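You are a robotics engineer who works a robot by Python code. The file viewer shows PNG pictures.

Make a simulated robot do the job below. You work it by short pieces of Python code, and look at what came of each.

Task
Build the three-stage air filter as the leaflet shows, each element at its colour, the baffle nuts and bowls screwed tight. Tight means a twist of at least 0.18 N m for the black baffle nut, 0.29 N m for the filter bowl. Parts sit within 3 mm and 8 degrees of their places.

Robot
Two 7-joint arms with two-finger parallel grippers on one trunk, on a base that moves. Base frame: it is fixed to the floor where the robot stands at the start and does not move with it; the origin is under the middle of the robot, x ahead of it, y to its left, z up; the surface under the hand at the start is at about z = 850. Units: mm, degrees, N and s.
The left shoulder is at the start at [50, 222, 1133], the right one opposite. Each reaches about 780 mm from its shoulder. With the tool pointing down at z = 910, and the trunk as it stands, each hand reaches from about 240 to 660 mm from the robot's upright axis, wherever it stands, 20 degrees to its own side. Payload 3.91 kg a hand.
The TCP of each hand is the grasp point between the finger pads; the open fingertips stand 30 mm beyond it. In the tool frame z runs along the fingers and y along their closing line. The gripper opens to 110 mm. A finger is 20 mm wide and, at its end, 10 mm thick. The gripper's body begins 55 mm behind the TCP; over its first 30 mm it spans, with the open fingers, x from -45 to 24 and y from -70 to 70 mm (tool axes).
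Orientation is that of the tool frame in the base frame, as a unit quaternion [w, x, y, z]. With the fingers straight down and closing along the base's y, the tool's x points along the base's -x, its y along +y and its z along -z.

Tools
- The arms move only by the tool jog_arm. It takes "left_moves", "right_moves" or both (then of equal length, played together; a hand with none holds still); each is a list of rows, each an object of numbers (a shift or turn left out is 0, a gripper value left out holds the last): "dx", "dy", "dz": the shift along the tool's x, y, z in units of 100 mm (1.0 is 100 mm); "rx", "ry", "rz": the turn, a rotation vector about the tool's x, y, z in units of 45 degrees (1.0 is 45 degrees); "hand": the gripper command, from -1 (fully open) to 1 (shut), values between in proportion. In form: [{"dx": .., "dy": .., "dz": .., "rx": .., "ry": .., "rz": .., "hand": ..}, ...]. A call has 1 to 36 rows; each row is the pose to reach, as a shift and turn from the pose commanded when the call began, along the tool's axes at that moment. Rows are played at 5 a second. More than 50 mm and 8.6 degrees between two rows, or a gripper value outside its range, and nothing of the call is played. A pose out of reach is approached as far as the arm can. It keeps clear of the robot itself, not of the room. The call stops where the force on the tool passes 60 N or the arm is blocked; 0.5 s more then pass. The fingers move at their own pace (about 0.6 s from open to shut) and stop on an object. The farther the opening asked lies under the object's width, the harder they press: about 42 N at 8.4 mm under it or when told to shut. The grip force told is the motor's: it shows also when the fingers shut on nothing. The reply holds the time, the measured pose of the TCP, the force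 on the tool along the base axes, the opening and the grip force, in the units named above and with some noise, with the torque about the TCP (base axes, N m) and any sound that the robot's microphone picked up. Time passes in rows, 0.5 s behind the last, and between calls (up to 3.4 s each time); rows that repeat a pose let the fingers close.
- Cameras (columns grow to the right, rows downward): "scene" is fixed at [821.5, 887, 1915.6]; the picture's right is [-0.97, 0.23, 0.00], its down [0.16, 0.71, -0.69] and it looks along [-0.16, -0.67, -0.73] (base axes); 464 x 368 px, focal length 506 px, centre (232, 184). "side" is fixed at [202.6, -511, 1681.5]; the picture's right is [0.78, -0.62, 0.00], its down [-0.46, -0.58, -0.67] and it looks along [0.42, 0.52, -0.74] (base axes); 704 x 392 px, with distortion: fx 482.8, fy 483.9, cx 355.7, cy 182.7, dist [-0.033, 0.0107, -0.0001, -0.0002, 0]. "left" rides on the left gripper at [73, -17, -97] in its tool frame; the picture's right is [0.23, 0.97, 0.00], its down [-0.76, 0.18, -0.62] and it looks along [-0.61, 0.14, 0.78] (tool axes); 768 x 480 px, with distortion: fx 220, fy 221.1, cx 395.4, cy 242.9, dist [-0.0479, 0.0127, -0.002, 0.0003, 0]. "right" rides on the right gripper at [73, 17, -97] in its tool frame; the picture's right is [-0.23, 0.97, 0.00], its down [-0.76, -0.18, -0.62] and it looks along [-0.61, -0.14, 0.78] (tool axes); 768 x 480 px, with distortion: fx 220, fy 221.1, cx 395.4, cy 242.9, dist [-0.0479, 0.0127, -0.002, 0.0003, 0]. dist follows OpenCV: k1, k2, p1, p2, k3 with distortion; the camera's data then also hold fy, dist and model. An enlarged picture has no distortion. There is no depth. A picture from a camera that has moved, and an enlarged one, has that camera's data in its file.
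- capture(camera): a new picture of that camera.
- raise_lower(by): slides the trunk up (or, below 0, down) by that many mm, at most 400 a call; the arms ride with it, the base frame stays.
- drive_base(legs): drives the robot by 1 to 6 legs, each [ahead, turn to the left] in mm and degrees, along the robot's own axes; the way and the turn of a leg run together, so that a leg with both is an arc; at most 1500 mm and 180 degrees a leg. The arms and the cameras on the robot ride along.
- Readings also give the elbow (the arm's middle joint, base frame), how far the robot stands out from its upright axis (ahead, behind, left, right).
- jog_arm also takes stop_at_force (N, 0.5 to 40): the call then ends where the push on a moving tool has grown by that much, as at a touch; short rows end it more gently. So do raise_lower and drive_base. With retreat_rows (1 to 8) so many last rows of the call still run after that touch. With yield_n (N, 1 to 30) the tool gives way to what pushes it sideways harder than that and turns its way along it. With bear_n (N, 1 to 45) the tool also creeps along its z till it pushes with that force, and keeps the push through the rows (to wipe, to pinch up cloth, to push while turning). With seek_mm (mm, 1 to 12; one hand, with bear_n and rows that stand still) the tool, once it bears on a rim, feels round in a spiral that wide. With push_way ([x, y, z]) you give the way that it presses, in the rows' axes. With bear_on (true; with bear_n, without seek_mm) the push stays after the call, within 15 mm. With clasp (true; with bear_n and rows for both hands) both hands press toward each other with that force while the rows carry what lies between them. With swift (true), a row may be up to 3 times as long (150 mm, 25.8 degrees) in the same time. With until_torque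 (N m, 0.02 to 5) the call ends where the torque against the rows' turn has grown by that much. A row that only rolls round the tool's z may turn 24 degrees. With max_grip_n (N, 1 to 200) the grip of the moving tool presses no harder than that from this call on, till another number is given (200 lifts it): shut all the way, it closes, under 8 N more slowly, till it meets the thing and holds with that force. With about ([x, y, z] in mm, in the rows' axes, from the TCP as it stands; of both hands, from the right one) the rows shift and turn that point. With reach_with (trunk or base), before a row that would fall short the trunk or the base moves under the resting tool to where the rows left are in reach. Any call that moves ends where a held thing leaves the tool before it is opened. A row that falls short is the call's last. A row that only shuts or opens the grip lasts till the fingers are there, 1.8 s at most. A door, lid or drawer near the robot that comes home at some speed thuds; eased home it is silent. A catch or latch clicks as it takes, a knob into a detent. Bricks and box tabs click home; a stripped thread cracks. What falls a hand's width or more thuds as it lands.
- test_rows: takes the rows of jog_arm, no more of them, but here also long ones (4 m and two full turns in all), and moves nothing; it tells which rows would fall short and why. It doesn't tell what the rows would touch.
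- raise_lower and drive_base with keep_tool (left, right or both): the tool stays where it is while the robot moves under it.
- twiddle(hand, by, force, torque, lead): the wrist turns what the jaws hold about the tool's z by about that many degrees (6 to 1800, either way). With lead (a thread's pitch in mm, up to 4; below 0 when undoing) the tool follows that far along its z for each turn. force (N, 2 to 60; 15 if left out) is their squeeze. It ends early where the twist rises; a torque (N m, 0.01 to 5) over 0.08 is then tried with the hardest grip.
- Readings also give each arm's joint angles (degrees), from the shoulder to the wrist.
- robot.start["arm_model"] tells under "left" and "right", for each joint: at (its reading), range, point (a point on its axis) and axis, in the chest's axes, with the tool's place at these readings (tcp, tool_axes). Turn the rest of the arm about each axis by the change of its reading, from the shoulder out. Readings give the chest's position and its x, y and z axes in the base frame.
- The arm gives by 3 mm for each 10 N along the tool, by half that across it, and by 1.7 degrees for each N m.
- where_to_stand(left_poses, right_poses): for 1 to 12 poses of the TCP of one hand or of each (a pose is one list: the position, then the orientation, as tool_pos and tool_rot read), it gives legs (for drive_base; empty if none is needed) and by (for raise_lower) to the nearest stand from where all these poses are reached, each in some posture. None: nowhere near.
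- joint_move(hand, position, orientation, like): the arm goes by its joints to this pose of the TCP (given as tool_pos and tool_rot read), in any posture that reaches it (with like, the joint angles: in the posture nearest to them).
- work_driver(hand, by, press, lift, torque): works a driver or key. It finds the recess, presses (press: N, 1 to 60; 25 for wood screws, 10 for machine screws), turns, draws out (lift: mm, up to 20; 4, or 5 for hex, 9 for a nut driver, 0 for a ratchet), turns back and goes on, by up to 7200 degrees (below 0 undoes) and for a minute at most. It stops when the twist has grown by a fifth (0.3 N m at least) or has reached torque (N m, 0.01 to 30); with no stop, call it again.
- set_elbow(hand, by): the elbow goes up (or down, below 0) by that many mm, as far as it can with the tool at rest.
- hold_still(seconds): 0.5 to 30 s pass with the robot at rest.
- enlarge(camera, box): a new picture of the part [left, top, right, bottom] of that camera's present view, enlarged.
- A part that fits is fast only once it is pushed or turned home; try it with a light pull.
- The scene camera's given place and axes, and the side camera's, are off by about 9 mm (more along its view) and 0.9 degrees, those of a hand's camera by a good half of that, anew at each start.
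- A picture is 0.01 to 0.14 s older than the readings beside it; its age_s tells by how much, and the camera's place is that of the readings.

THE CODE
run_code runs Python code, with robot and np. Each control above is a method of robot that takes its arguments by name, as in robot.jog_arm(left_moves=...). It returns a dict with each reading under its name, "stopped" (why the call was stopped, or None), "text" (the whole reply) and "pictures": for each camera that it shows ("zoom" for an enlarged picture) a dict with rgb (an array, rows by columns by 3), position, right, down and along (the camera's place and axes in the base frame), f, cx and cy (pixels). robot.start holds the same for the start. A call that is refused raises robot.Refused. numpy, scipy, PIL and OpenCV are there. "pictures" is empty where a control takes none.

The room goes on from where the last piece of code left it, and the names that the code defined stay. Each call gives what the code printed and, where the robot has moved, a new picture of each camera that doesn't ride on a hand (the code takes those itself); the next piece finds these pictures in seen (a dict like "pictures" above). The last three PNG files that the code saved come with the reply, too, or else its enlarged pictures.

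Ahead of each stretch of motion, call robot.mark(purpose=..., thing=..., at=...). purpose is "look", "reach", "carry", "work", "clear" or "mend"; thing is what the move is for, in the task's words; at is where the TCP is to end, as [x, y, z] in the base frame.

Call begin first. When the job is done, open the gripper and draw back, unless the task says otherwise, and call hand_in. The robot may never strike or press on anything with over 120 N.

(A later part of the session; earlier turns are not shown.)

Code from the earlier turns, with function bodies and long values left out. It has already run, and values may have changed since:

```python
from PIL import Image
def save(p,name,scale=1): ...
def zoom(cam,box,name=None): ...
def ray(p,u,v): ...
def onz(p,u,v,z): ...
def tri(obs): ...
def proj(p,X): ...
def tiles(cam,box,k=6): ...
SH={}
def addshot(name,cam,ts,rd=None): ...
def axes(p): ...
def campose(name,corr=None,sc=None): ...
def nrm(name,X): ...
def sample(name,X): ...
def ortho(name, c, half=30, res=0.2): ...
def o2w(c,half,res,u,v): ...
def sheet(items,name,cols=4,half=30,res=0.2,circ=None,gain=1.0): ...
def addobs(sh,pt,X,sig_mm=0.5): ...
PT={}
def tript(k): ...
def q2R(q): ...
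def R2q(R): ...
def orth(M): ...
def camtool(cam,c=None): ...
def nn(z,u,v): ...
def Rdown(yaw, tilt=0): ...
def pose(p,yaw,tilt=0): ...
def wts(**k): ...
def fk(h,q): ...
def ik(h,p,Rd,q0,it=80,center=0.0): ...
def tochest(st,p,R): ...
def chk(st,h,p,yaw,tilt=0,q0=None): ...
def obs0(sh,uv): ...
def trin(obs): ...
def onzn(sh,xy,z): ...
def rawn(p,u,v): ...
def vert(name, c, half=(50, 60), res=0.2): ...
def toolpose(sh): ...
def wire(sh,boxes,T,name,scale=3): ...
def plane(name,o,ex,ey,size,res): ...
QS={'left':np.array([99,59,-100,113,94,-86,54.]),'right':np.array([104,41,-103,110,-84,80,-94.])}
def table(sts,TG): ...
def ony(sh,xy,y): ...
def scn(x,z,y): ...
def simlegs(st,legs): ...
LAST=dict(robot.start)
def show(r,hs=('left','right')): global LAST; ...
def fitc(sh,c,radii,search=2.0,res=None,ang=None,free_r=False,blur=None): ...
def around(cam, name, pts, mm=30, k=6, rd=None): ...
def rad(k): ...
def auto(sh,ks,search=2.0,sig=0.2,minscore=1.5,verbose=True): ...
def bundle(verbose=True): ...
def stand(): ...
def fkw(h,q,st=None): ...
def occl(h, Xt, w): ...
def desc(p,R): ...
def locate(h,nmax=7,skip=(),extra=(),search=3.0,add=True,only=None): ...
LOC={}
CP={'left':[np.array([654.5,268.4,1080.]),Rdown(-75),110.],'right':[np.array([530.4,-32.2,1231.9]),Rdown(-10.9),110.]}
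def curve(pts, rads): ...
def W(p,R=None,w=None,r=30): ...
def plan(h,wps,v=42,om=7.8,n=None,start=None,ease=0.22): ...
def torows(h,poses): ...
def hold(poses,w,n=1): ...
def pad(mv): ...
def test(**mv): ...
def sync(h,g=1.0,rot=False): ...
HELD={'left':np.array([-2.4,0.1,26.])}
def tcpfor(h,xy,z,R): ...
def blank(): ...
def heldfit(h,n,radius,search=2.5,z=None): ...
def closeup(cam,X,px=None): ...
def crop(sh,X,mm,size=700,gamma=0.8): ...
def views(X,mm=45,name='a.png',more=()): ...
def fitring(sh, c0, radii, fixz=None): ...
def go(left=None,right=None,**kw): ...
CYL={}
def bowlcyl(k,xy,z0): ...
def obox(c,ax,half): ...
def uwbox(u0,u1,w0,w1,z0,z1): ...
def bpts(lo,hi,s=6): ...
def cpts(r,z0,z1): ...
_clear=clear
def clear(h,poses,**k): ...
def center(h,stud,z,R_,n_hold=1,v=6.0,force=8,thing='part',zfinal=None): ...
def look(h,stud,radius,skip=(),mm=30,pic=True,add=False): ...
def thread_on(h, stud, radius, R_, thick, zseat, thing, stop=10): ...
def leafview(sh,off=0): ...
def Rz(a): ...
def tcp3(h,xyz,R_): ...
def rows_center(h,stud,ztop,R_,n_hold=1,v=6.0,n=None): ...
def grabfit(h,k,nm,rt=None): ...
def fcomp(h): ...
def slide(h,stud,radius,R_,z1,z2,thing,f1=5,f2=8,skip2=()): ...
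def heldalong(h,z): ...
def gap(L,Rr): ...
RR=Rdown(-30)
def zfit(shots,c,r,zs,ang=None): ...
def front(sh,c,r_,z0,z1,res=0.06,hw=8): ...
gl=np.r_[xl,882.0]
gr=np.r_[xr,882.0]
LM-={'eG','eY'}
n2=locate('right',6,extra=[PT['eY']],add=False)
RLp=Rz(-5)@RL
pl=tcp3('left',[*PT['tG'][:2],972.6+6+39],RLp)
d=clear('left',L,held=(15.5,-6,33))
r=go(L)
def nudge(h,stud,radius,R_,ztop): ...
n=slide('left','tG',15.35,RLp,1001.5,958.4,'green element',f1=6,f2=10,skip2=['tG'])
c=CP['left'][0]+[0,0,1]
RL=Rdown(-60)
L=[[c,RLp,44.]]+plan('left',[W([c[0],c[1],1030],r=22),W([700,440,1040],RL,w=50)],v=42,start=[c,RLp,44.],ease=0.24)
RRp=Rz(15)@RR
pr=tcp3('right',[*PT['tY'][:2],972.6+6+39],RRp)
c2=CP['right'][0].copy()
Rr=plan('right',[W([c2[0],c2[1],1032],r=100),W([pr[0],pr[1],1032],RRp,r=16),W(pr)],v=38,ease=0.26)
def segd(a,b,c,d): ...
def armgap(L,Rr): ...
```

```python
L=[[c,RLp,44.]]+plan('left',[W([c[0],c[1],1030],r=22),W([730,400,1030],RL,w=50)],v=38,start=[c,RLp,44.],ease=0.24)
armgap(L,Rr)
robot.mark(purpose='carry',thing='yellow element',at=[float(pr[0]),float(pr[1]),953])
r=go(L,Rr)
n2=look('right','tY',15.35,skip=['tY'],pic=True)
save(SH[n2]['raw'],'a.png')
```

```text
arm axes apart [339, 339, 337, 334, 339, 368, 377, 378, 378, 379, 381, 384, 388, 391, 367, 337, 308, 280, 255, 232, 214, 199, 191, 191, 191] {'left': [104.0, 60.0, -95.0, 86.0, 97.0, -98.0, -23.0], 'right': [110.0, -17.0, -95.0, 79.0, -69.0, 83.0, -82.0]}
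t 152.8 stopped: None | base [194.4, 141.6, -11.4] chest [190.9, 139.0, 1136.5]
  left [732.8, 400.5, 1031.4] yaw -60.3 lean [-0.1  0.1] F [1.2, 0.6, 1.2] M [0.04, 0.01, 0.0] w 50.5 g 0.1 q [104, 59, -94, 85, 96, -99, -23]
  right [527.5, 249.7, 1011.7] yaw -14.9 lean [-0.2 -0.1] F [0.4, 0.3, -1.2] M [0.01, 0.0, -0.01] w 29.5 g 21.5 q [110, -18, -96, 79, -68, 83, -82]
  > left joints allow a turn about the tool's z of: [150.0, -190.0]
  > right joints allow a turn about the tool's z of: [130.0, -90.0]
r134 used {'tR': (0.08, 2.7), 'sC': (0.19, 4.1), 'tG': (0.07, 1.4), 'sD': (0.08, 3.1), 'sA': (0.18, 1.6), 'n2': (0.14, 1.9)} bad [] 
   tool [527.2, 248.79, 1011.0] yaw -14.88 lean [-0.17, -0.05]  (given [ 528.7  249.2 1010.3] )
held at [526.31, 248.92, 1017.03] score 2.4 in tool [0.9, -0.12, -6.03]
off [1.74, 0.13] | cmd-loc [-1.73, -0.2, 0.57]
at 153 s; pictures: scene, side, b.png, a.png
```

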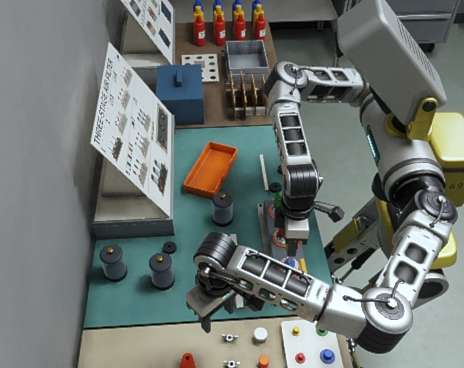

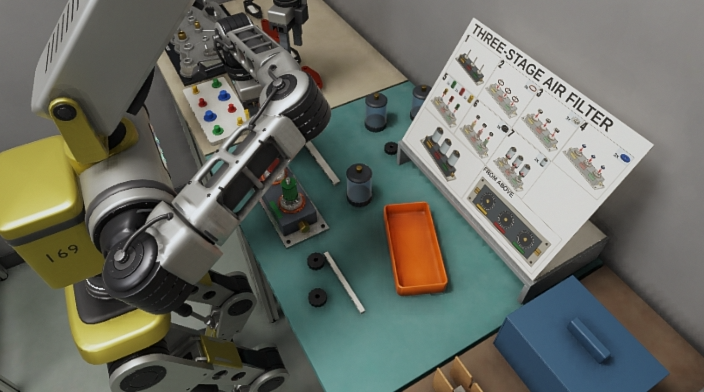

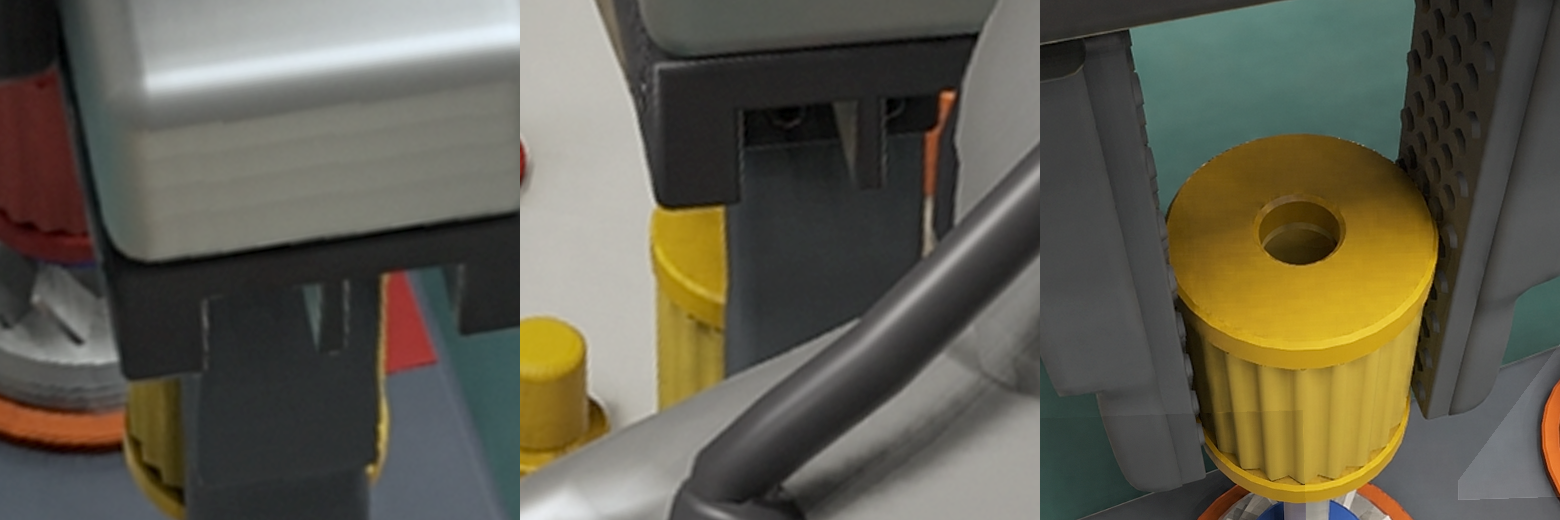

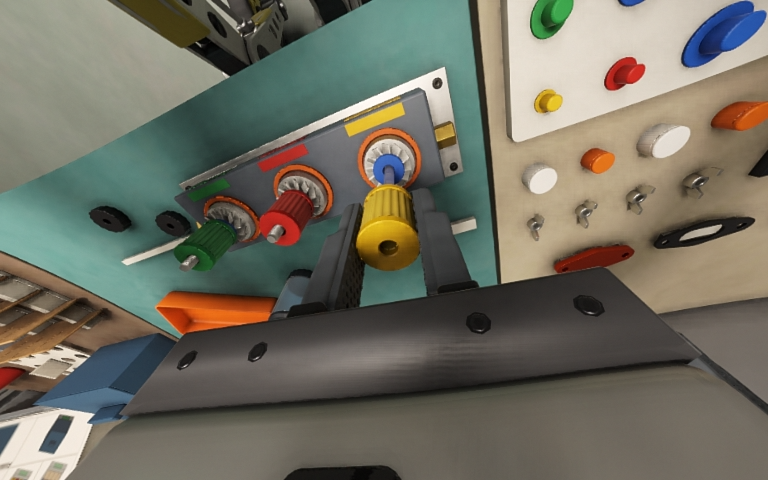

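```python
CP['right'][0][0]+=0 
LOC['right'][0][0]-=0.3   # corrections have tended to overshoot a little
n2=slide('right','tY',15.35,RRp,1001.5,958.4,'yellow element',f1=6,f2=10,skip2=['tY'])
ns=views(PT['bY']+[0,0,35],45,'b.png',more=[n2])
```

```text
t 154.4 stopped: None | base [194.4, 141.6, -11.4] chest [190.8, 139.1, 1136.5]
  right [524.9, 249.1, 995.6] yaw -14.9 lean [-0.2 -0.1] F [0.2, -0.1, 0.4] M [0.01, -0.02, 0.02] w 29.5 g 22.1 q [109, -18, -97, 80, -70, 81, -81]
  > right joints allow a turn about the tool's z of: [130.0, -90.0]
r137 used {'tR': (0.06, 2.5), 'sC': (0.17, 4.0), 'tG': (0.04, 1.8), 'sD': (0.07, 2.9), 'sA': (0.26, 1.8), 'n2': (0.25, 1.9)} bad ['sB'] 
   tool [525.4, 248.35, 995.21] yaw -14.87 lean [-0.2, -0.08]  (given [526.2 250.  994.3] )
held at [524.52, 248.46, 1001.24] score 2.4 in tool [0.89, -0.13, -6.03]
off [-0.05, -0.33] | cmd-loc [0.08, 0.32, 0.26]
t 156.8 stopped: None | base [194.4, 141.6, -11.4] chest [190.7, 138.9, 1136.6]
  right [526.2, 249.8, 953.6] yaw -14.9 lean [-0.1 -0.1] F [0.3, -1.4, 2.4] M [0.03, 0.01, 0.01] w 29.5 g 22.5 q [105, -19, -101, 81, -73, 77, -80]
  > right joints allow a turn about the tool's z of: [130.0, -90.0]
r138 used {'tR': (0.07, 2.9), 'sC': (0.22, 3.8), 'sD': (0.08, 2.7), 'sA': (0.21, 1.5), 'n2': (0.16, 1.9)} bad ['sB'] 
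   tool [525.49, 249.33, 953.96] yaw -14.88 lean [-0.16, -0.04]  (given [526.8 249.8 954.6] )
held at [524.63, 249.44, 959.99] score 2.2 in tool [0.88, -0.12, -6.03]
off [0.06, 0.66] | cmd-loc [-0.03, -0.66, -1.59]
at 157 s; pictures: scene, side, b.png
```

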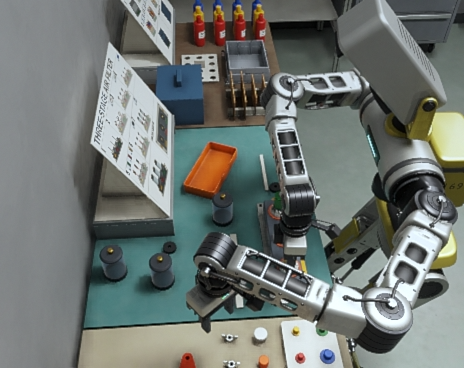

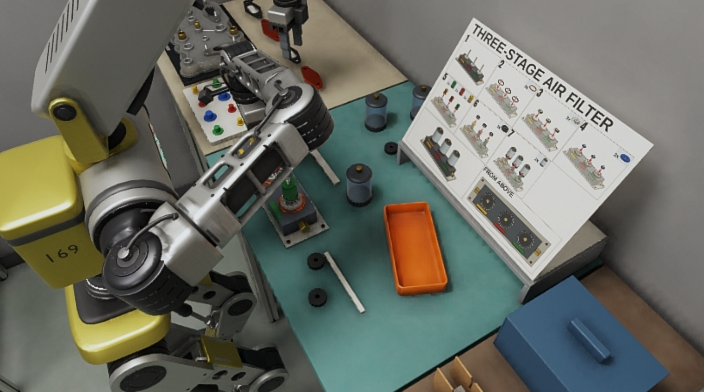

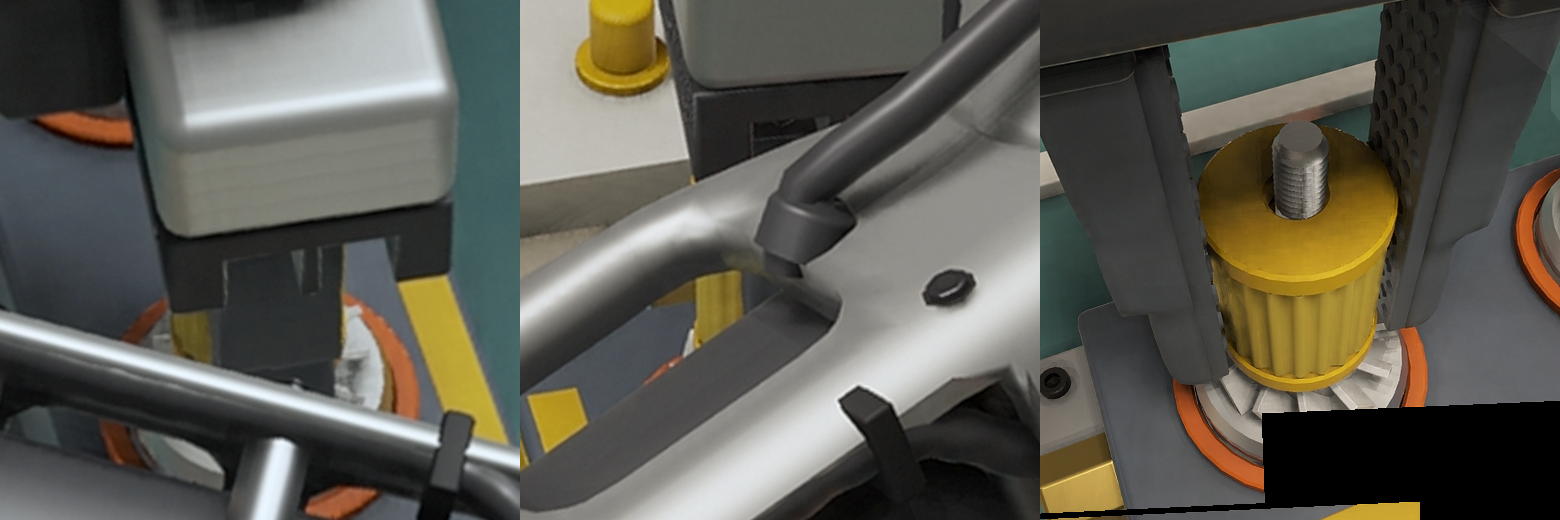

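```python
CYL['stY'].append((PT['bY'][:2],15.5,919,959))
def cl_at(h,p,R_,w,skip=()):
    old=CP[h];CP[h]=[np.array(p,float)+[0,0,1.],R_,w]
    import io,contextlib
    f=io.StringIO()
    with contextlib.redirect_stdout(f): _clear(h,[[np.array(p,float),R_,w]],skip=skip,show_n=3)
    CP[h]=old;return f.getvalue().strip()
for y in(-130,-115,-99,-85,-60,-30,-9,20,40,50,60,70,81,95):
    for z in (884,): print(y,cl_at('left',[*PT['n3'][:2],z],Rdown(y),46,['n3']),chk(stand(),'left',[*PT['n3'][:2],z],y,0,QS['left'])[0].round(0))
for k in('n2','n1'):
    for y in(-10,-25,-45): print(k,y,cl_at('right',[*PT[k][:2],882],Rdown(y),47,[k]),chk(stand(),'right',[*PT[k][:2],882],y,0,QS['right'])[0].round(0))
```

```text
-130 clear left [('leaflet', 0.3), ('standtop', 12.0), ('wallL', 12.0)] [ 82.  -0. -86.  30.  82. -86. -88.]
-115 clear left [('leaflet', 1.6), ('wallL', 14.0), ('standtop', 14.0)] [ 82.  -0. -85.  30.  82. -86. -73.]
-99 clear left [('leaflet', 2.0), ('standtop', 17.0), ('wallL', 17.0)] [ 82.  -0. -85.  30.  82. -86. -57.]
-85 clear left [('leaflet', 2.1), ('standtop', 17.0), ('wallL', 17.0)] [ 82.  -0. -85.  30.  82. -86. -43.]
-60 clear left [('leaflet', 2.0), ('standtop', 12.1), ('wallL', 12.1)] [ 82.  -0. -85.  30.  82. -86. -18.]
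-30 clear left [('leaflet', -2.0), ('wallL', 3.6), ('standtop', 3.6)] [ 82.  -0. -85.  30.  82. -86.  12.]
-9 clear left [('leaflet', -1.8), ('wallL', 5.1), ('standtop', 5.1)] [ 82.  -0. -85.  30.  82. -86.  33.]
20 clear left [('leaflet', -1.9), ('wallL', 4.5), ('standtop', 4.5)] [ 82.  -0. -85.  30.  82. -86.  62.]
40 clear left [('leaflet', -1.5), ('wallL', 10.0), ('standtop', 10.0)] [ 82.  -0. -85.  30.  82. -86.  82.]
50 clear left [('leaflet', 0.3), ('standtop', 12.0), ('wallL', 12.0)] [ 82.  -0. -85.  30.  82. -86.  92.]
60 clear left [('leaflet', 7.1), ('wallL', 12.5), ('standtop', 12.5)] [ 82.  -0. -85.  30.  82. -86. 102.]
70 clear left [('leaflet', 3.2), ('wallL', 16.3), ('standtop', 16.3)] [ 82.  -0. -85.  30.  82. -86. 112.]
81 clear left [('leaflet', -2.0), ('wallL', 23.4), ('standtop', 23.4)] [ 82.  -0. -85.  30.  82. -86. 123.]
95 clear left [('leaflet', -2.0), ('wallL', 19.7), ('standtop', 19.7)] [ 82.  -0. -85.  30.  82. -86. 137.]
n2 -10 clear right [('rail2', 11.8), ('n1', 28.3), ('manifold', 38.7)] [  87.   45. -102.  131. -101.   81.  -94.]
n2 -25 clear right [('rail2', 12.7), ('n1', 28.3), ('manifold', 37.2)] [  87.   45. -102.  131. -101.   81.  -79.]
n2 -45 clear right [('rail2', 4.7), ('n1', 28.0), ('manifold', 39.6)] [  87.   45. -102.  131. -101.   81.  -59.]
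n1 -10 clear right [('n2', 28.3), ('rail2', 44.8), ('manifold', 107.0)] [  81.   65.  -97.  141. -105.   83. -104.]
n1 -25 clear right [('n2', 28.3), ('rail2', 36.4), ('manifold', 103.3)] [  80.   65.  -97.  141. -105.   83.  -89.]
n1 -45 clear right [('rail2', 27.2), ('n2', 28.0), ('manifold', 102.8)] [  80.   65.  -97.  141. -105.   84.  -69.]
at 157 s; pictures: none, as the robot has not moved
```

```python
c2=CP['right'][0]+[0,0,1.5];RR=Rdown(-18);xr=PT['n2'][:2]
Rr=[[c2,RRp,44.]]+plan('right',[W([c2[0],c2[1],1030],r=22),W([*xr,1030],RR,w=50,r=55),W([*xr,905])],v=40,start=[c2,RRp,44.],ease=0.26)
d=clear('right',Rr);test(right=Rr)
robot.mark(purpose='reach',thing='black baffle nut',at=[*map(float,xr),882])
r=go(right=Rr)
n2=locate('right',6,extra=[PT['n2']],search=4.5);print(CP['right'][0]-LOC['right'][0])
sheet([(n2,PT['n2'],'n2',[4.9,17.7])],'a.png',cols=1,half=30,res=0.08,gain=1.5)
ns=[closeup('scene',PT['bR']+[0,0,30],130),closeup('side',PT['bR']+[0,0,30],200)]
S=Image.new('RGB',(1400,700))
for i,k in enumerate(ns): S.paste(crop(k,PT['bR']+[0,0,30],125),(700*i,0))
S.save('b.png')
```

```text
clear right [('stY', 1.5), ('n2', 14.9), ('rail2', 23.1), ('manifold', 24.5)]
test: every row is in reach
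t 160.8 stopped: None | base [194.4, 141.6, -11.4] chest [191.1, 140.0, 1137.0]
  right [462.7, -54.1, 905.5] yaw -18.2 lean [-0.5 -0.2] F [-0.4, -0.2, 0.1] M [-0.01, 0.02, 0.03] w 50.1 g 0.1 q [100, 43, -111, 132, -93, 75, -85]
  > right joints allow a turn about the tool's z of: [250.0, -80.0]
r141 used {'sA': (0.13, 3.2), 'n2': (0.11, 1.4), 'n1': (0.07, 1.9), 'sB': (0.06, 2.9)} bad [] 
   tool [462.21, -54.52, 905.9] yaw -18.13 lean [-0.33, -0.13]  (given [463.7 -53.7 906.4] )
[ 1.8  0.8 -0.9]
at 161 s; pictures: scene, side, a.png, b.png
```

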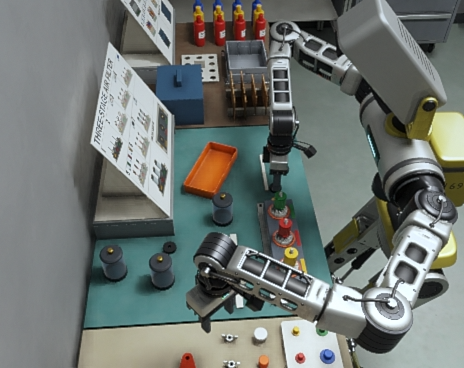

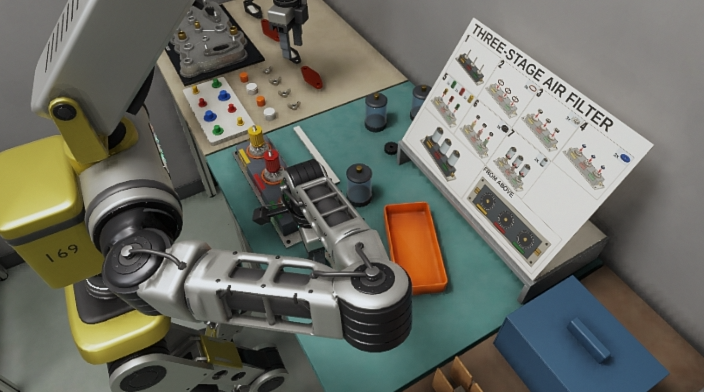

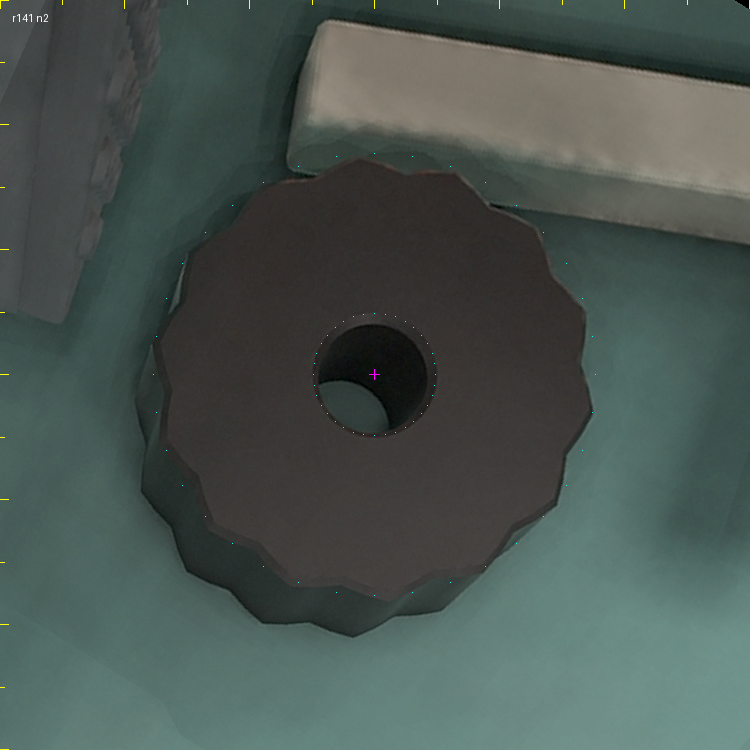

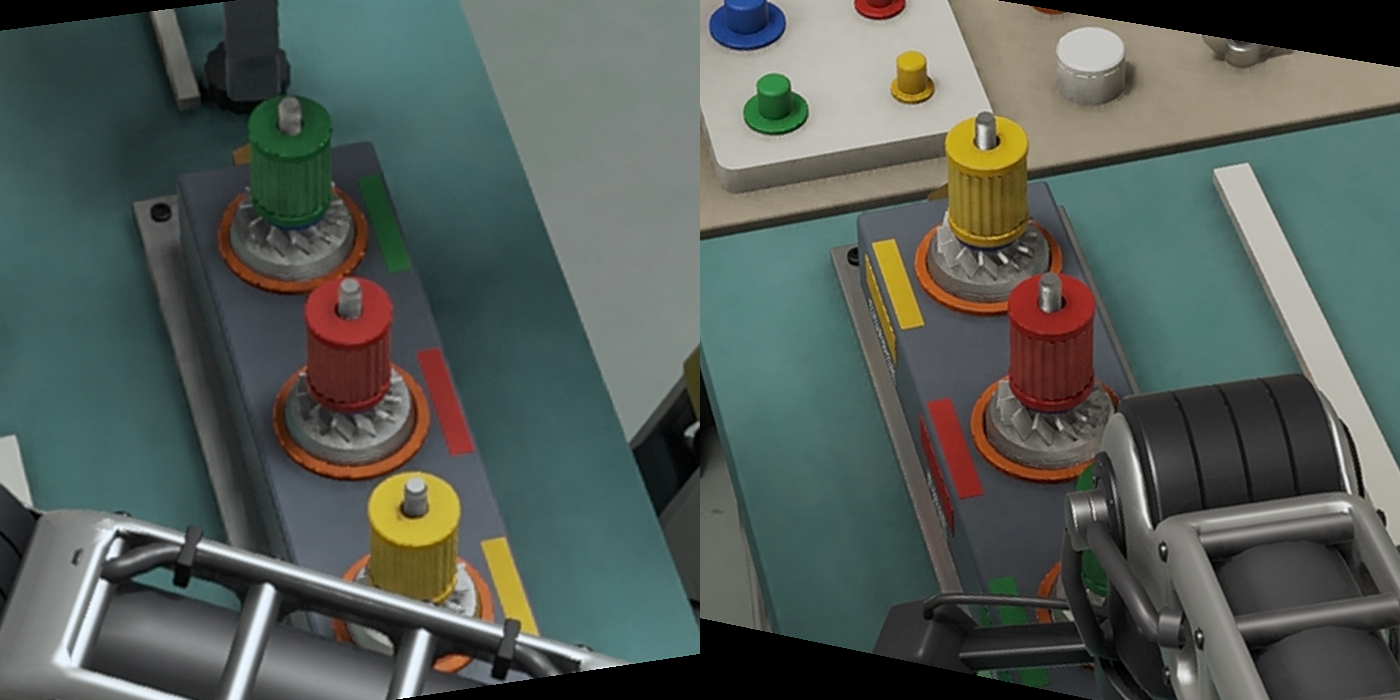

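```python
sync('right',0.85);RR=Rdown(-22);gr=np.r_[xr,882.0]
Rr=plan('right',[W([*xr,897],RR,r=3),W(gr,w=44)],v=7)
robot.mark(purpose='reach',thing='black baffle nut',at=gr.tolist())
r=go(right=Rr)
n2=locate('right',6,extra=[PT['n2']],add=False);print(CP['right'][0]-LOC['right'][0])
X,s=fitc(n2,PT['n2'],[4.9,4.3],1.5);print(X-PT['n2'],s,(X-LOC['right'][0])@LOC['right'][1])
sheet([(n2,PT['n2'],'n2',[4.9,17.7])],'a.png',cols=1,half=30,res=0.08,gain=1.5)
```

```text
t 162.3 stopped: None | base [194.4, 141.6, -11.4] chest [191.1, 140.0, 1137.0]
  right [464.9, -52.8, 882.1] yaw -22.4 lean [-0.5 -0.1] F [-0.3, -0.5, -0.6] M [0.0, -0.02, -0.03] w 48.7 g 0.0 q [97, 42, -112, 131, -98, 74, -80]
  > right joints allow a turn about the tool's z of: [250.0, -90.0]
r144 used {'sA': (0.1, 3.2), 'n2': (0.07, 1.5), 'n1': (0.04, 2.1), 'sB': (0.1, 3.0)} bad [] 
   tool [464.73, -53.29, 882.29] yaw -22.25 lean [-0.31, -0.23]  (given [464.5 -52.1 881.2] )
[-0.7 -0.4 -0.3]
[-0.3  0.2  0. ] 1.688017873738384 [ 0.8 -0.4 22.1]
at 162 s; pictures: scene, side, a.png
```

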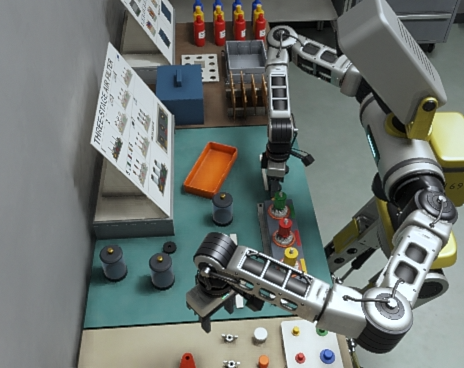

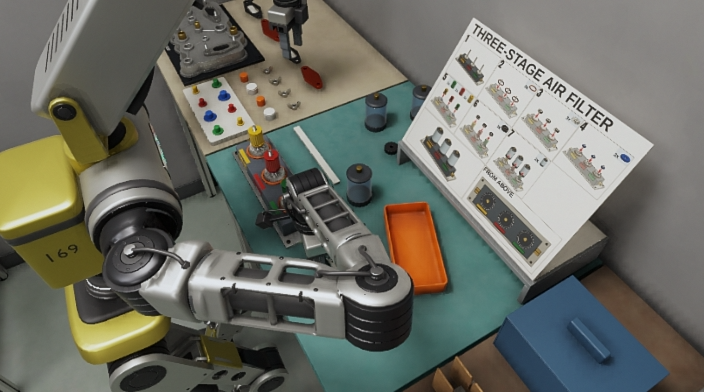

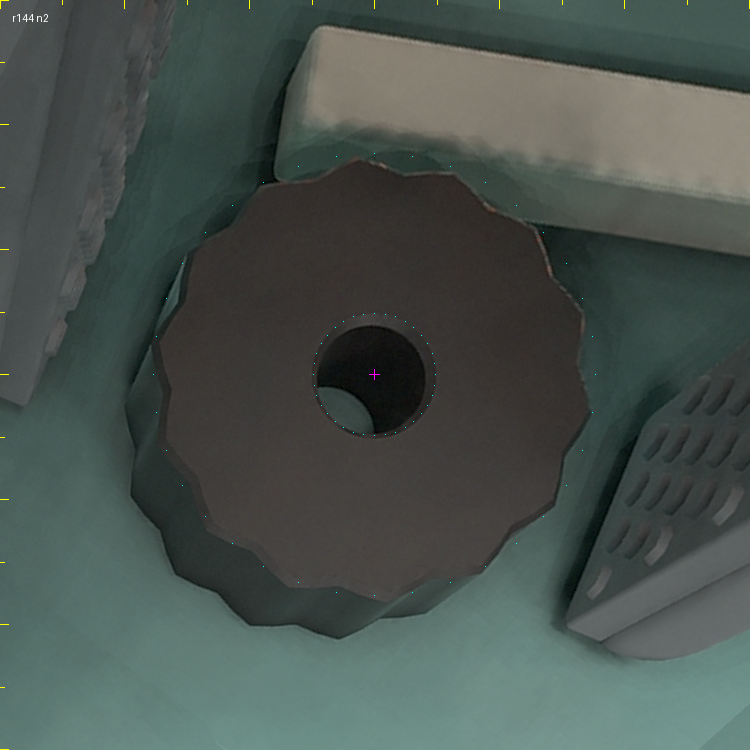

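```python
sync('right',0.8)
Rr=[[gr,RR,44.],[gr,RR,0.]]
LM.discard('n2');CYL.pop('n2')
r=go(right=Rr,max_grip_n=25)
assert 31<r['right_grip_width']<37
n2=locate('right',6,extra=[PT['n2']],add=False)
X,s=fitc(n2,PT['n2'],4.9,1.5,blur=0.12);HELD['right']=(X-LOC['right'][0])@LOC['right'][1];print(X,s,HELD['right'])
sheet([(n2,X,'n2',[4.9,17.7])],'a.png',cols=1,half=30,res=0.08,gain=1.5)
RRp=Rz(45)@RR;pr=tcp3('right',[*PT['tR'][:2],972.6+6+12],RRp);c2=CP['right'][0].copy()
Rr=plan('right',[W([c2[0],c2[1],1032],r=45),W([pr[0],pr[1],1032],RRp,r=16),W(pr)],v=34,ease=0.28)
d=clear('right',Rr,held=(17.7,22,34));test(right=Rr);assert d>5
robot.mark(purpose='carry',thing='black baffle nut',at=[float(pr[0]),float(pr[1]),1003])
r=go(right=Rr)
def heldfit(h,n,radius,search=2.5):
    tp,tR,_=LOC[h];c=tp+tR@HELD[h]
    X,s=fitc(n,c,radius,1.2 if radius<6 else search,blur=0.12 if radius<6 else None);o=(X-tp)@tR;print('held at',X.round(2).tolist(),'score %.1f'%s,'in tool',o.round(2).tolist());return X,o
n2=look('right','tR',4.9,skip=['tR'],pic=True)
```

```text
t 163.2 stopped: None | base [194.4, 141.6, -11.4] chest [191.1, 140.0, 1137.0]
  right [465.2, -52.6, 883.2] yaw -22.3 lean [-0.4 -0.3] F [-0.4, -0.4, -0.6] M [-0.02, 0.02, 0.01] w 33.9 g 23.5 q [97, 42, -112, 131, -98, 74, -80]
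  > right joints allow a turn about the tool's z of: [250.0, -90.0]
r145 used {'sA': (0.09, 3.3), 'n1': (0.01, 2.0), 'sB': (0.07, 3.0)} bad [] 
   tool [463.93, -53.02, 882.31] yaw -22.22 lean [-0.27, -0.28]  (given [464.6 -51.9 881.8] )
[464.  -53.6 860.2] 1.7581161550147442 [-0.4 -0.3 22.1]
clear right [('rail2', 3.8), ('stR', 14.5), ('stG', 25.4), ('n1', 33.5)]
test: every row is in reach
Traceback (most recent call last):
  File "code93", line 12, in <module>
    d=clear('right',Rr,held=(17.7,22,34));test(right=Rr);assert d>5
                                                                ^^^
AssertionError
at 163 s; pictures: scene, side, a.png
```

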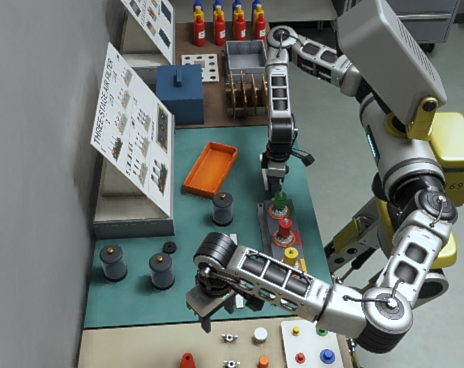

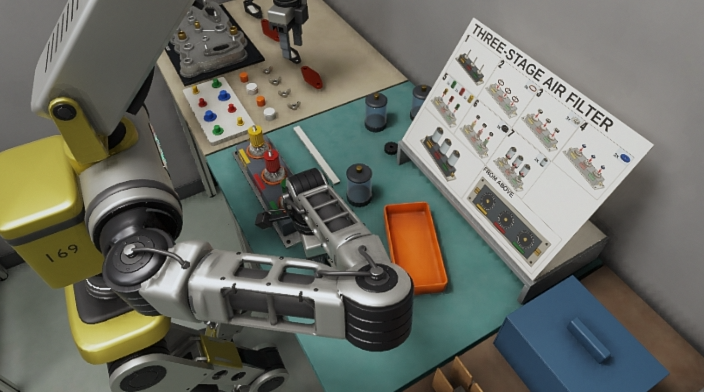

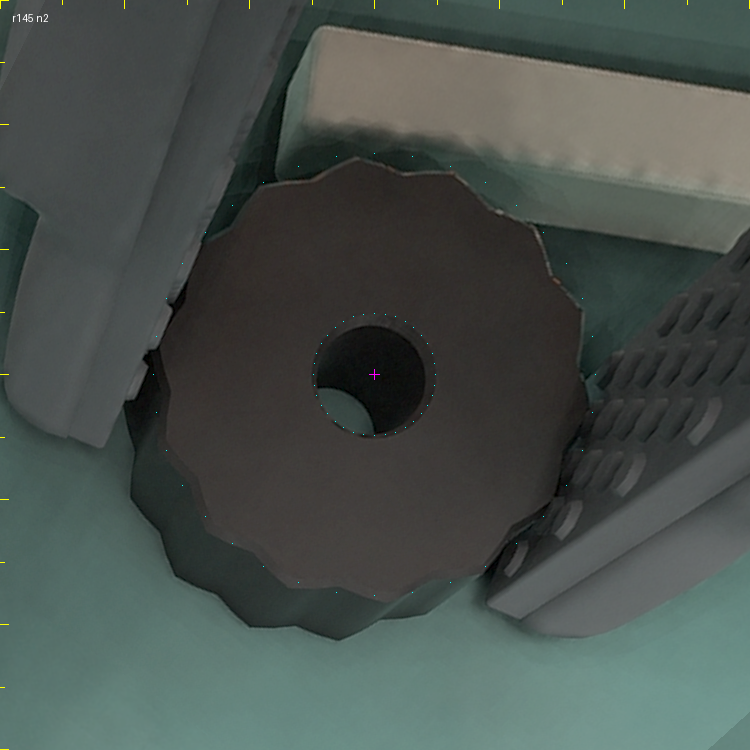

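```python
robot.mark(purpose='carry',thing='black baffle nut',at=[float(pr[0]),float(pr[1]),1003])
r=go(right=Rr)
def heldfit(h,n,radius,search=2.5):
    tp,tR,_=LOC[h];c=tp+tR@HELD[h]
    X,s=fitc(n,c,radius,0.6 if radius<5 else search,blur=0.12 if radius<6 else None);o=(X-tp)@tR;print('held at',X.round(2).tolist(),'score %.1f'%s,'in tool',o.round(2).tolist());return X,o
n2=look('right','tR',4.9,skip=['tR'],pic=True)
save(SH[n2]['raw'],'a.png')
```

```text
t 166.8 stopped: None | base [194.4, 141.6, -11.4] chest [191.1, 140.0, 1136.5]
  right [511.3, 161.1, 1010.8] yaw 23.1 lean [ 0.  -0.1] F [-0.7, 0.3, 0.0] M [-0.02, -0.02, 0.01] w 33.9 g 23.9 q [108, 0, -93, 100, -73, 84, -116]
  > right joints allow a turn about the tool's z of: [270.0, -60.0]
r146 used {'tG': (0.09, 2.6), 'tY': (0.05, 2.3), 'sA': (0.18, 2.2), 'b1': (0.12, 2.4), 'sC': (0.19, 2.0)} bad [] 
   tool [510.14, 159.94, 1012.32] yaw 23.02 lean [0.04, -0.12]  (given [ 511.5  162.8 1011.4] )
held at [510.54, 159.73, 990.23] score 2.0 in tool [-0.28, -0.3, 22.09]
off [0.42, -0.27] | cmd-loc [-0.49, 0.22, 0.37]
at 167 s; pictures: scene, side, b.png, a.png
```

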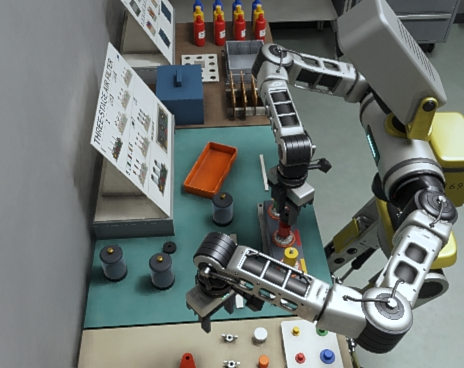

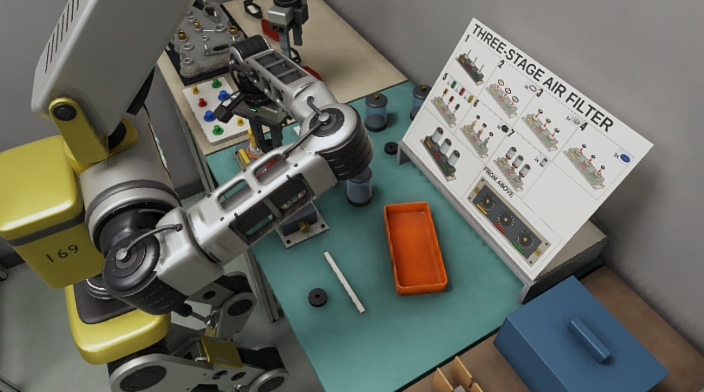

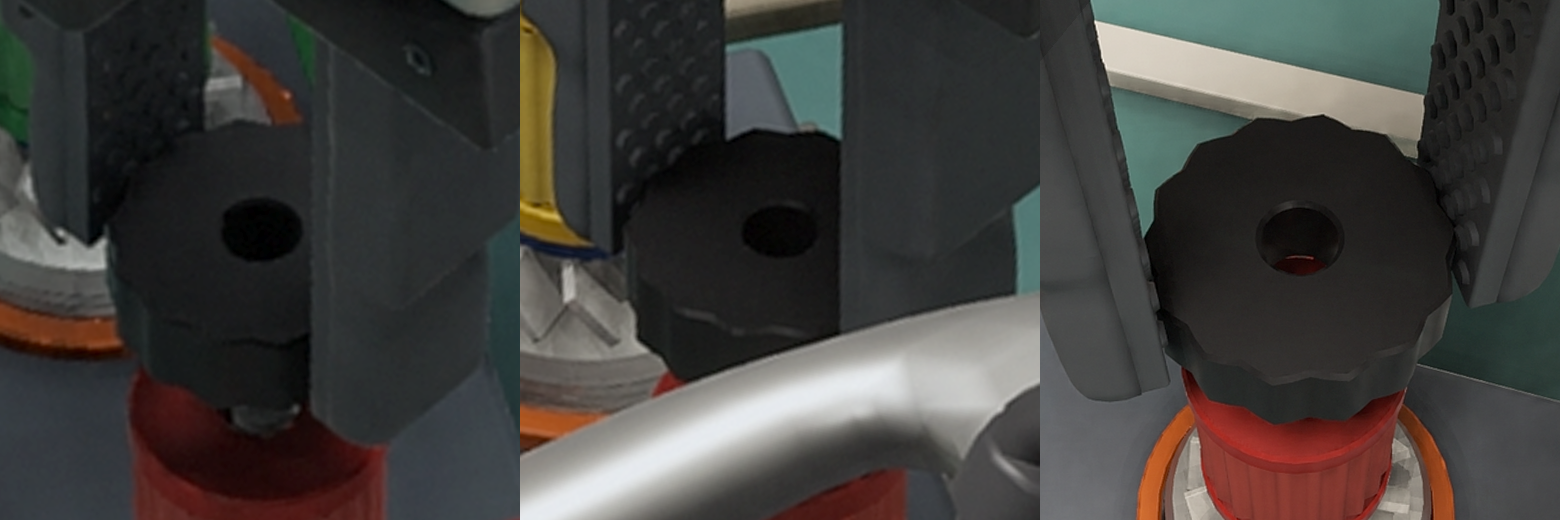

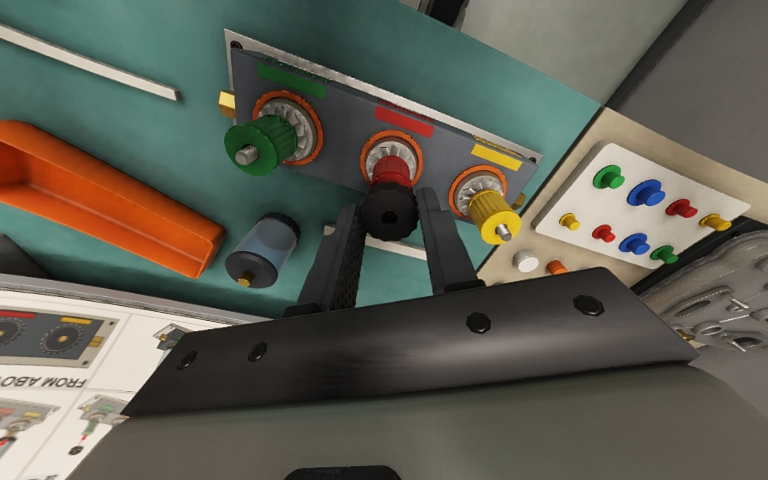

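```python
sync('right',0.9)
Rr=rows_center('right','tR',971.5,RRp,1,2.2)
r=go(right=Rr,stop_at_force=4)
n2=look('right','tR',4.9,skip=['tR'],pic=True)
```

```text
!! right ended 4.4 mm from its aim
t 169.5 stopped: stopped in row 11 (right hand): the force on the tool changed by as much as was asked; the commanded pose now lies on the row's line, as far along as the tool got | base [194.4, 141.7, -11.4] chest [191.1, 140.0, 1136.5]
  right [510.1, 160.8, 997.9] yaw 22.8 lean [ 0.  -0.2] F [0.3, 0.6, 0.3] M [-0.1, -0.1, -0.01] w 33.5 g 22.8 q [106, 0, -94, 101, -75, 83, -115]
  > right joints allow a turn about the tool's z of: [290.0, -60.0]
  > stopped in row 11 (right hand): the force on the tool changed by as much as was asked; the commanded pose now lies on the row's line, as far along as the tool got
r149 used {'tG': (0.11, 2.7), 'tY': (0.08, 2.2), 'sA': (0.15, 2.1), 'b1': (0.07, 2.3), 'sC': (0.16, 2.0)} bad [] 
   tool [509.89, 160.41, 998.07] yaw 22.92 lean [0.16, -0.26]  (given [510.6 161.7 997.2] )
held at [510.13, 160.05, 975.98] score 2.2 in tool [-0.06, -0.31, 22.09]
off [0.01, 0.05] | cmd-loc [-0.15, -0.25, -0.13]
at 170 s; pictures: scene, side, b.png
```

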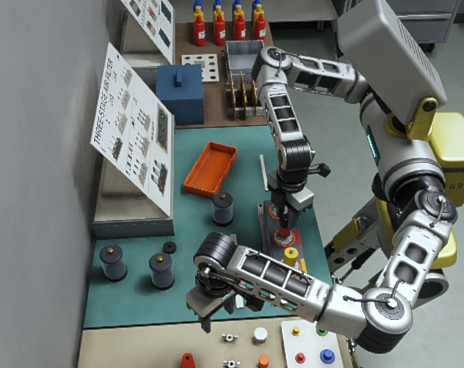

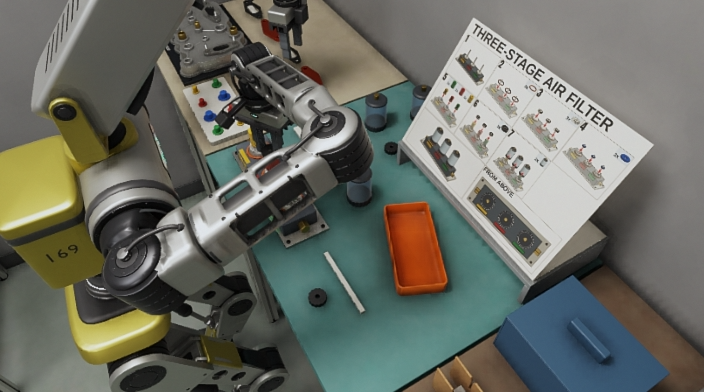

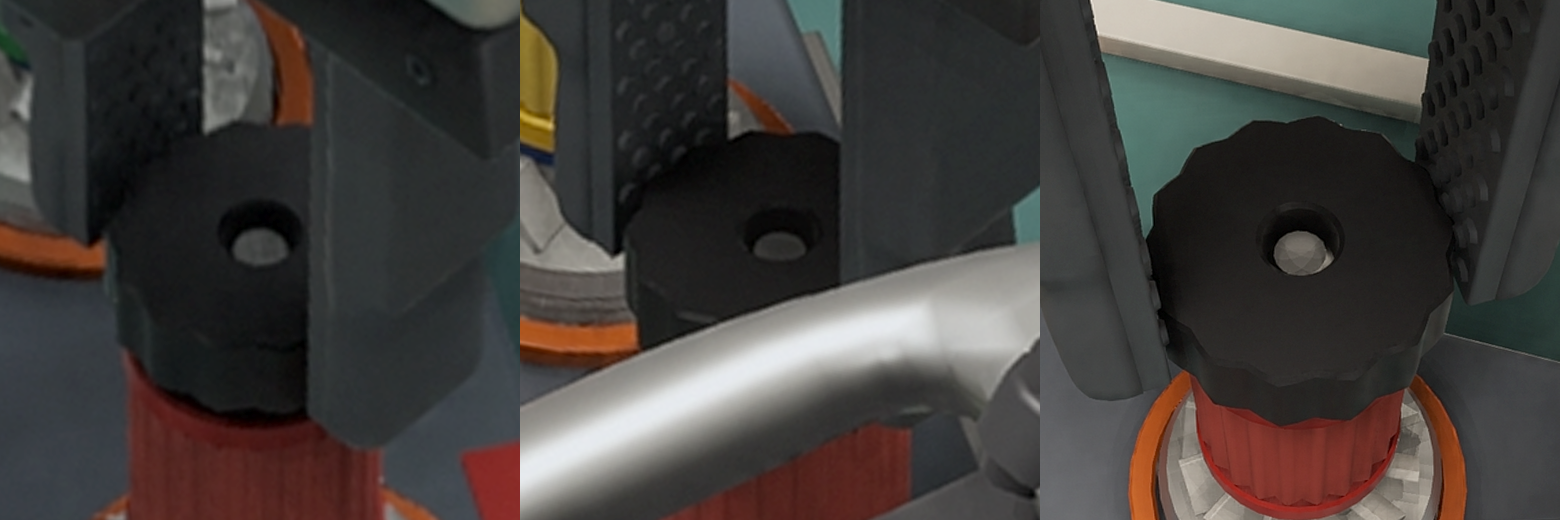

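```python
robot.mark(purpose='work',thing='black baffle nut',at=[510.1,160.0,993])
z0=LOC['right'][0][2]
r=robot.twiddle(hand='right',by=360,force=15,torque=0.27,lead=1.25);print(r['text']);show(r,['right'])
n2=locate('right',7,extra=[PT['tR']],add=False)
ns=views(PT['tR']-[0,0,4],28,'b.png',more=[n2])
def ztop(shots,xy,r_,zs):
    # height at which a circle round the stud fits best in the pictures
    for s in shots:
        z=float(np.mean(zs))
        for it in range(3):
            X,sc=fitc(s,np.r_[xy,z],r_,2.5 if it==0 else 0.8,blur=0.15);o,_=campose(s);d=X-o
            t=((np.array(xy)-o[:2])@d[:2])/(d[:2]@d[:2]);P=o+t*d;z=P[2]
        print(s,'z %.2f side %.2f score %.1f'%(z,np.linalg.norm(P[:2]-xy),sc))
ztop([n2],PT['tR'][:2],4.9,[974.5]);ztop(['r149'],PT['tR'][:2],4.9,[976])
```

```text
t: 187.3
left_tool_pos: [732.9, 400.7, 1031.3]
left_tool_rot: [-0.001, 0.502, 0.865, 0.0]
left_force: [0.1, 0.4, -0.4]
left_mean force: [-0.28, -0.26, -0.02]
left_moment: [-0.01, -0.02, -0.01]
left_grip_width: 50.5
left_grip_force: 0.0
left_joint angles: [103.6, 59.2, -93.7, 84.7, 96.2, -98.7, -23.2]
left_elbow: [493.8, 557.3, 1176.1]
right_tool_pos: [510.1, 160.2, 997.3]
right_tool_rot: [-0.002, 0.98, 0.198, -0.003]
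right_force: [0.7, -0.1, -0.3]
right_mean force: [0.18, -0.13, -0.01]
right_moment: [0.0, 0.04, -0.04]
right_grip_width: 51.9
right_grip_force: 0.1
right_joint angles: [115.8, -1.4, -102.8, 100.9, -65.6, 73.2, 61.4]
right_elbow: [463.8, -117.8, 1259.3]
trunk travel left (down, up): [-379.0, 104.0]
robot x, y, heading: [194.4, 141.6, -11.4]
stands out: [538.0, 293.0, 528.0, 293.0]
chest position: [191.1, 140.0, 1136.5]
chest axes: [[0.9805, -0.1966, 0.0], [0.1966, 0.9805, 0.0], [0.0, 0.0, 1.0]]
fingers rolled: 360.0
strokes: 3
t 187.3 stopped: None | base [194.4, 141.6, -11.4] chest [191.1, 140.0, 1136.5]
  right [510.1, 160.2, 997.3] yaw -157.2 lean [-0.4  0.2] F [0.7, -0.1, -0.3] M [0.0, 0.04, -0.04] w 51.9 g 0.1 q [116, -1, -103, 101, -66, 73, 61]
  > fingers rolled: 360.0
  > strokes: 3
r152 used {'tR': (0.04, 4.8), 'tY': (0.08, 3.1), 'tG': (0.12, 1.9), 'sD': (0.11, 3.4), 'sB': (0.16, 3.0)} bad [] 
   tool [510.78, 159.8, 996.98] yaw -157.21 lean [-0.57, 0.1]  (given [508.2 162.3 997.8] )
r152 z 974.73 side 0.03 score 2.5
r149 z 976.03 side 0.02 score 2.0
at 187 s; pictures: scene, side, b.png
```

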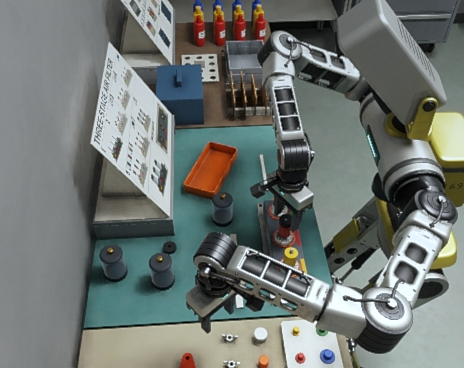

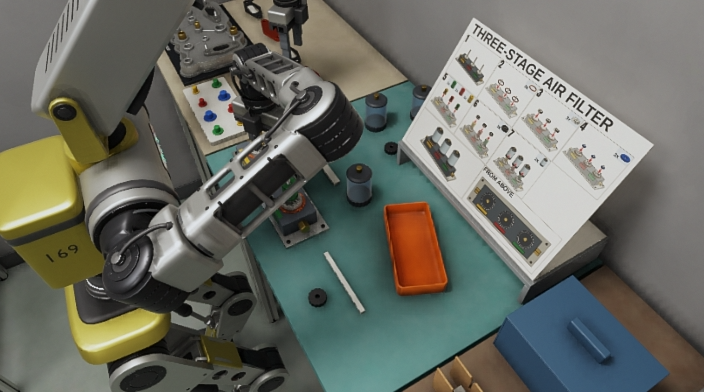

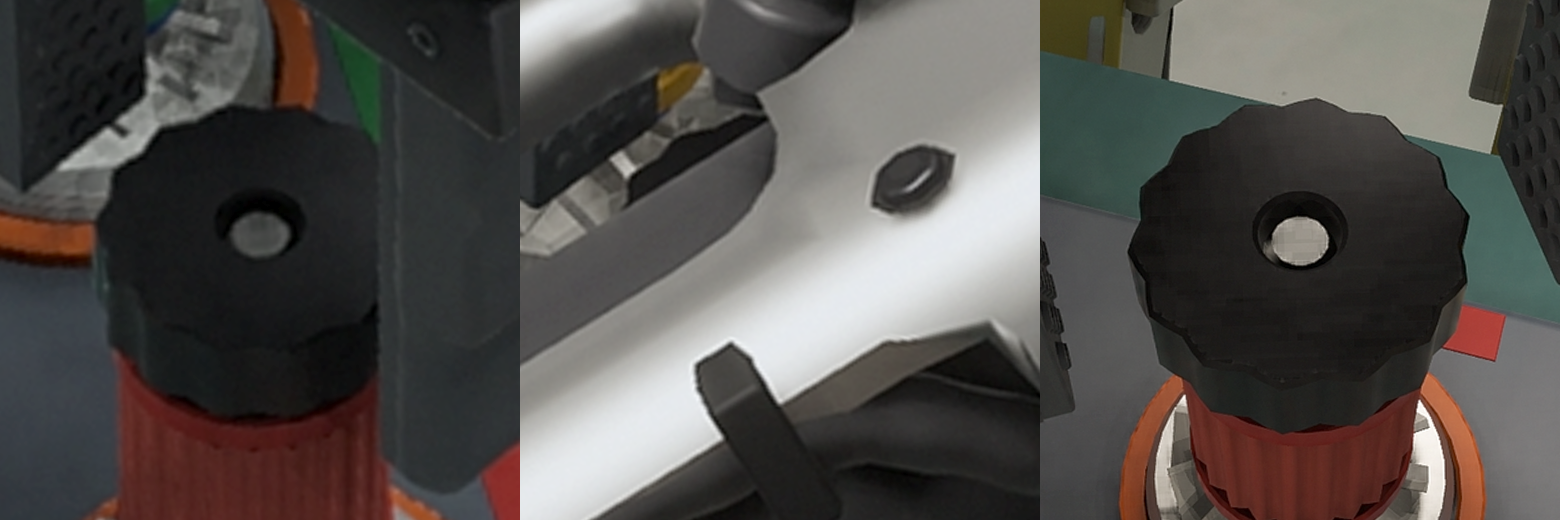

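```python
r=robot.twiddle(hand='right',by=1440,force=15,torque=0.27,lead=1.25);show(r,['right'])
n2=locate('right',7,extra=[PT['tR']],add=False)
ns=views(PT['tR']-[0,0,10],35,'b.png',more=[n2])
ztop([n2],PT['tR'][:2],4.9,[971.2])
```

```text
t 250.6 stopped: the twist at the wrist rose to the torque asked for | base [194.4, 141.6, -11.4] chest [191.1, 140.0, 1136.5]
  right [509.3, 161.8, 994.9] yaw -113.0 lean [-0.7 -0. ] F [-0.1, 0.4, 0.5] M [0.02, 0.02, -0.02] w 52.4 g 0.2 q [103, 0, -92, 100, -77, 86, 22]
  > fingers rolled: 730.0
  > strokes: 8
  > stopped: the twist at the wrist rose to the torque asked for
r155 used {'tY': (0.01, 4.0), 'tR': (0.05, 4.3), 'b1': (0.02, 2.4)} bad [] 
   tool [510.98, 160.69, 995.7] yaw -113.03 lean [-0.67, -0.12]  (given [510.2 162.2 996.2] )
r155 z 972.07 side 0.03 score 2.2
at 251 s; pictures: scene, side, b.png
```

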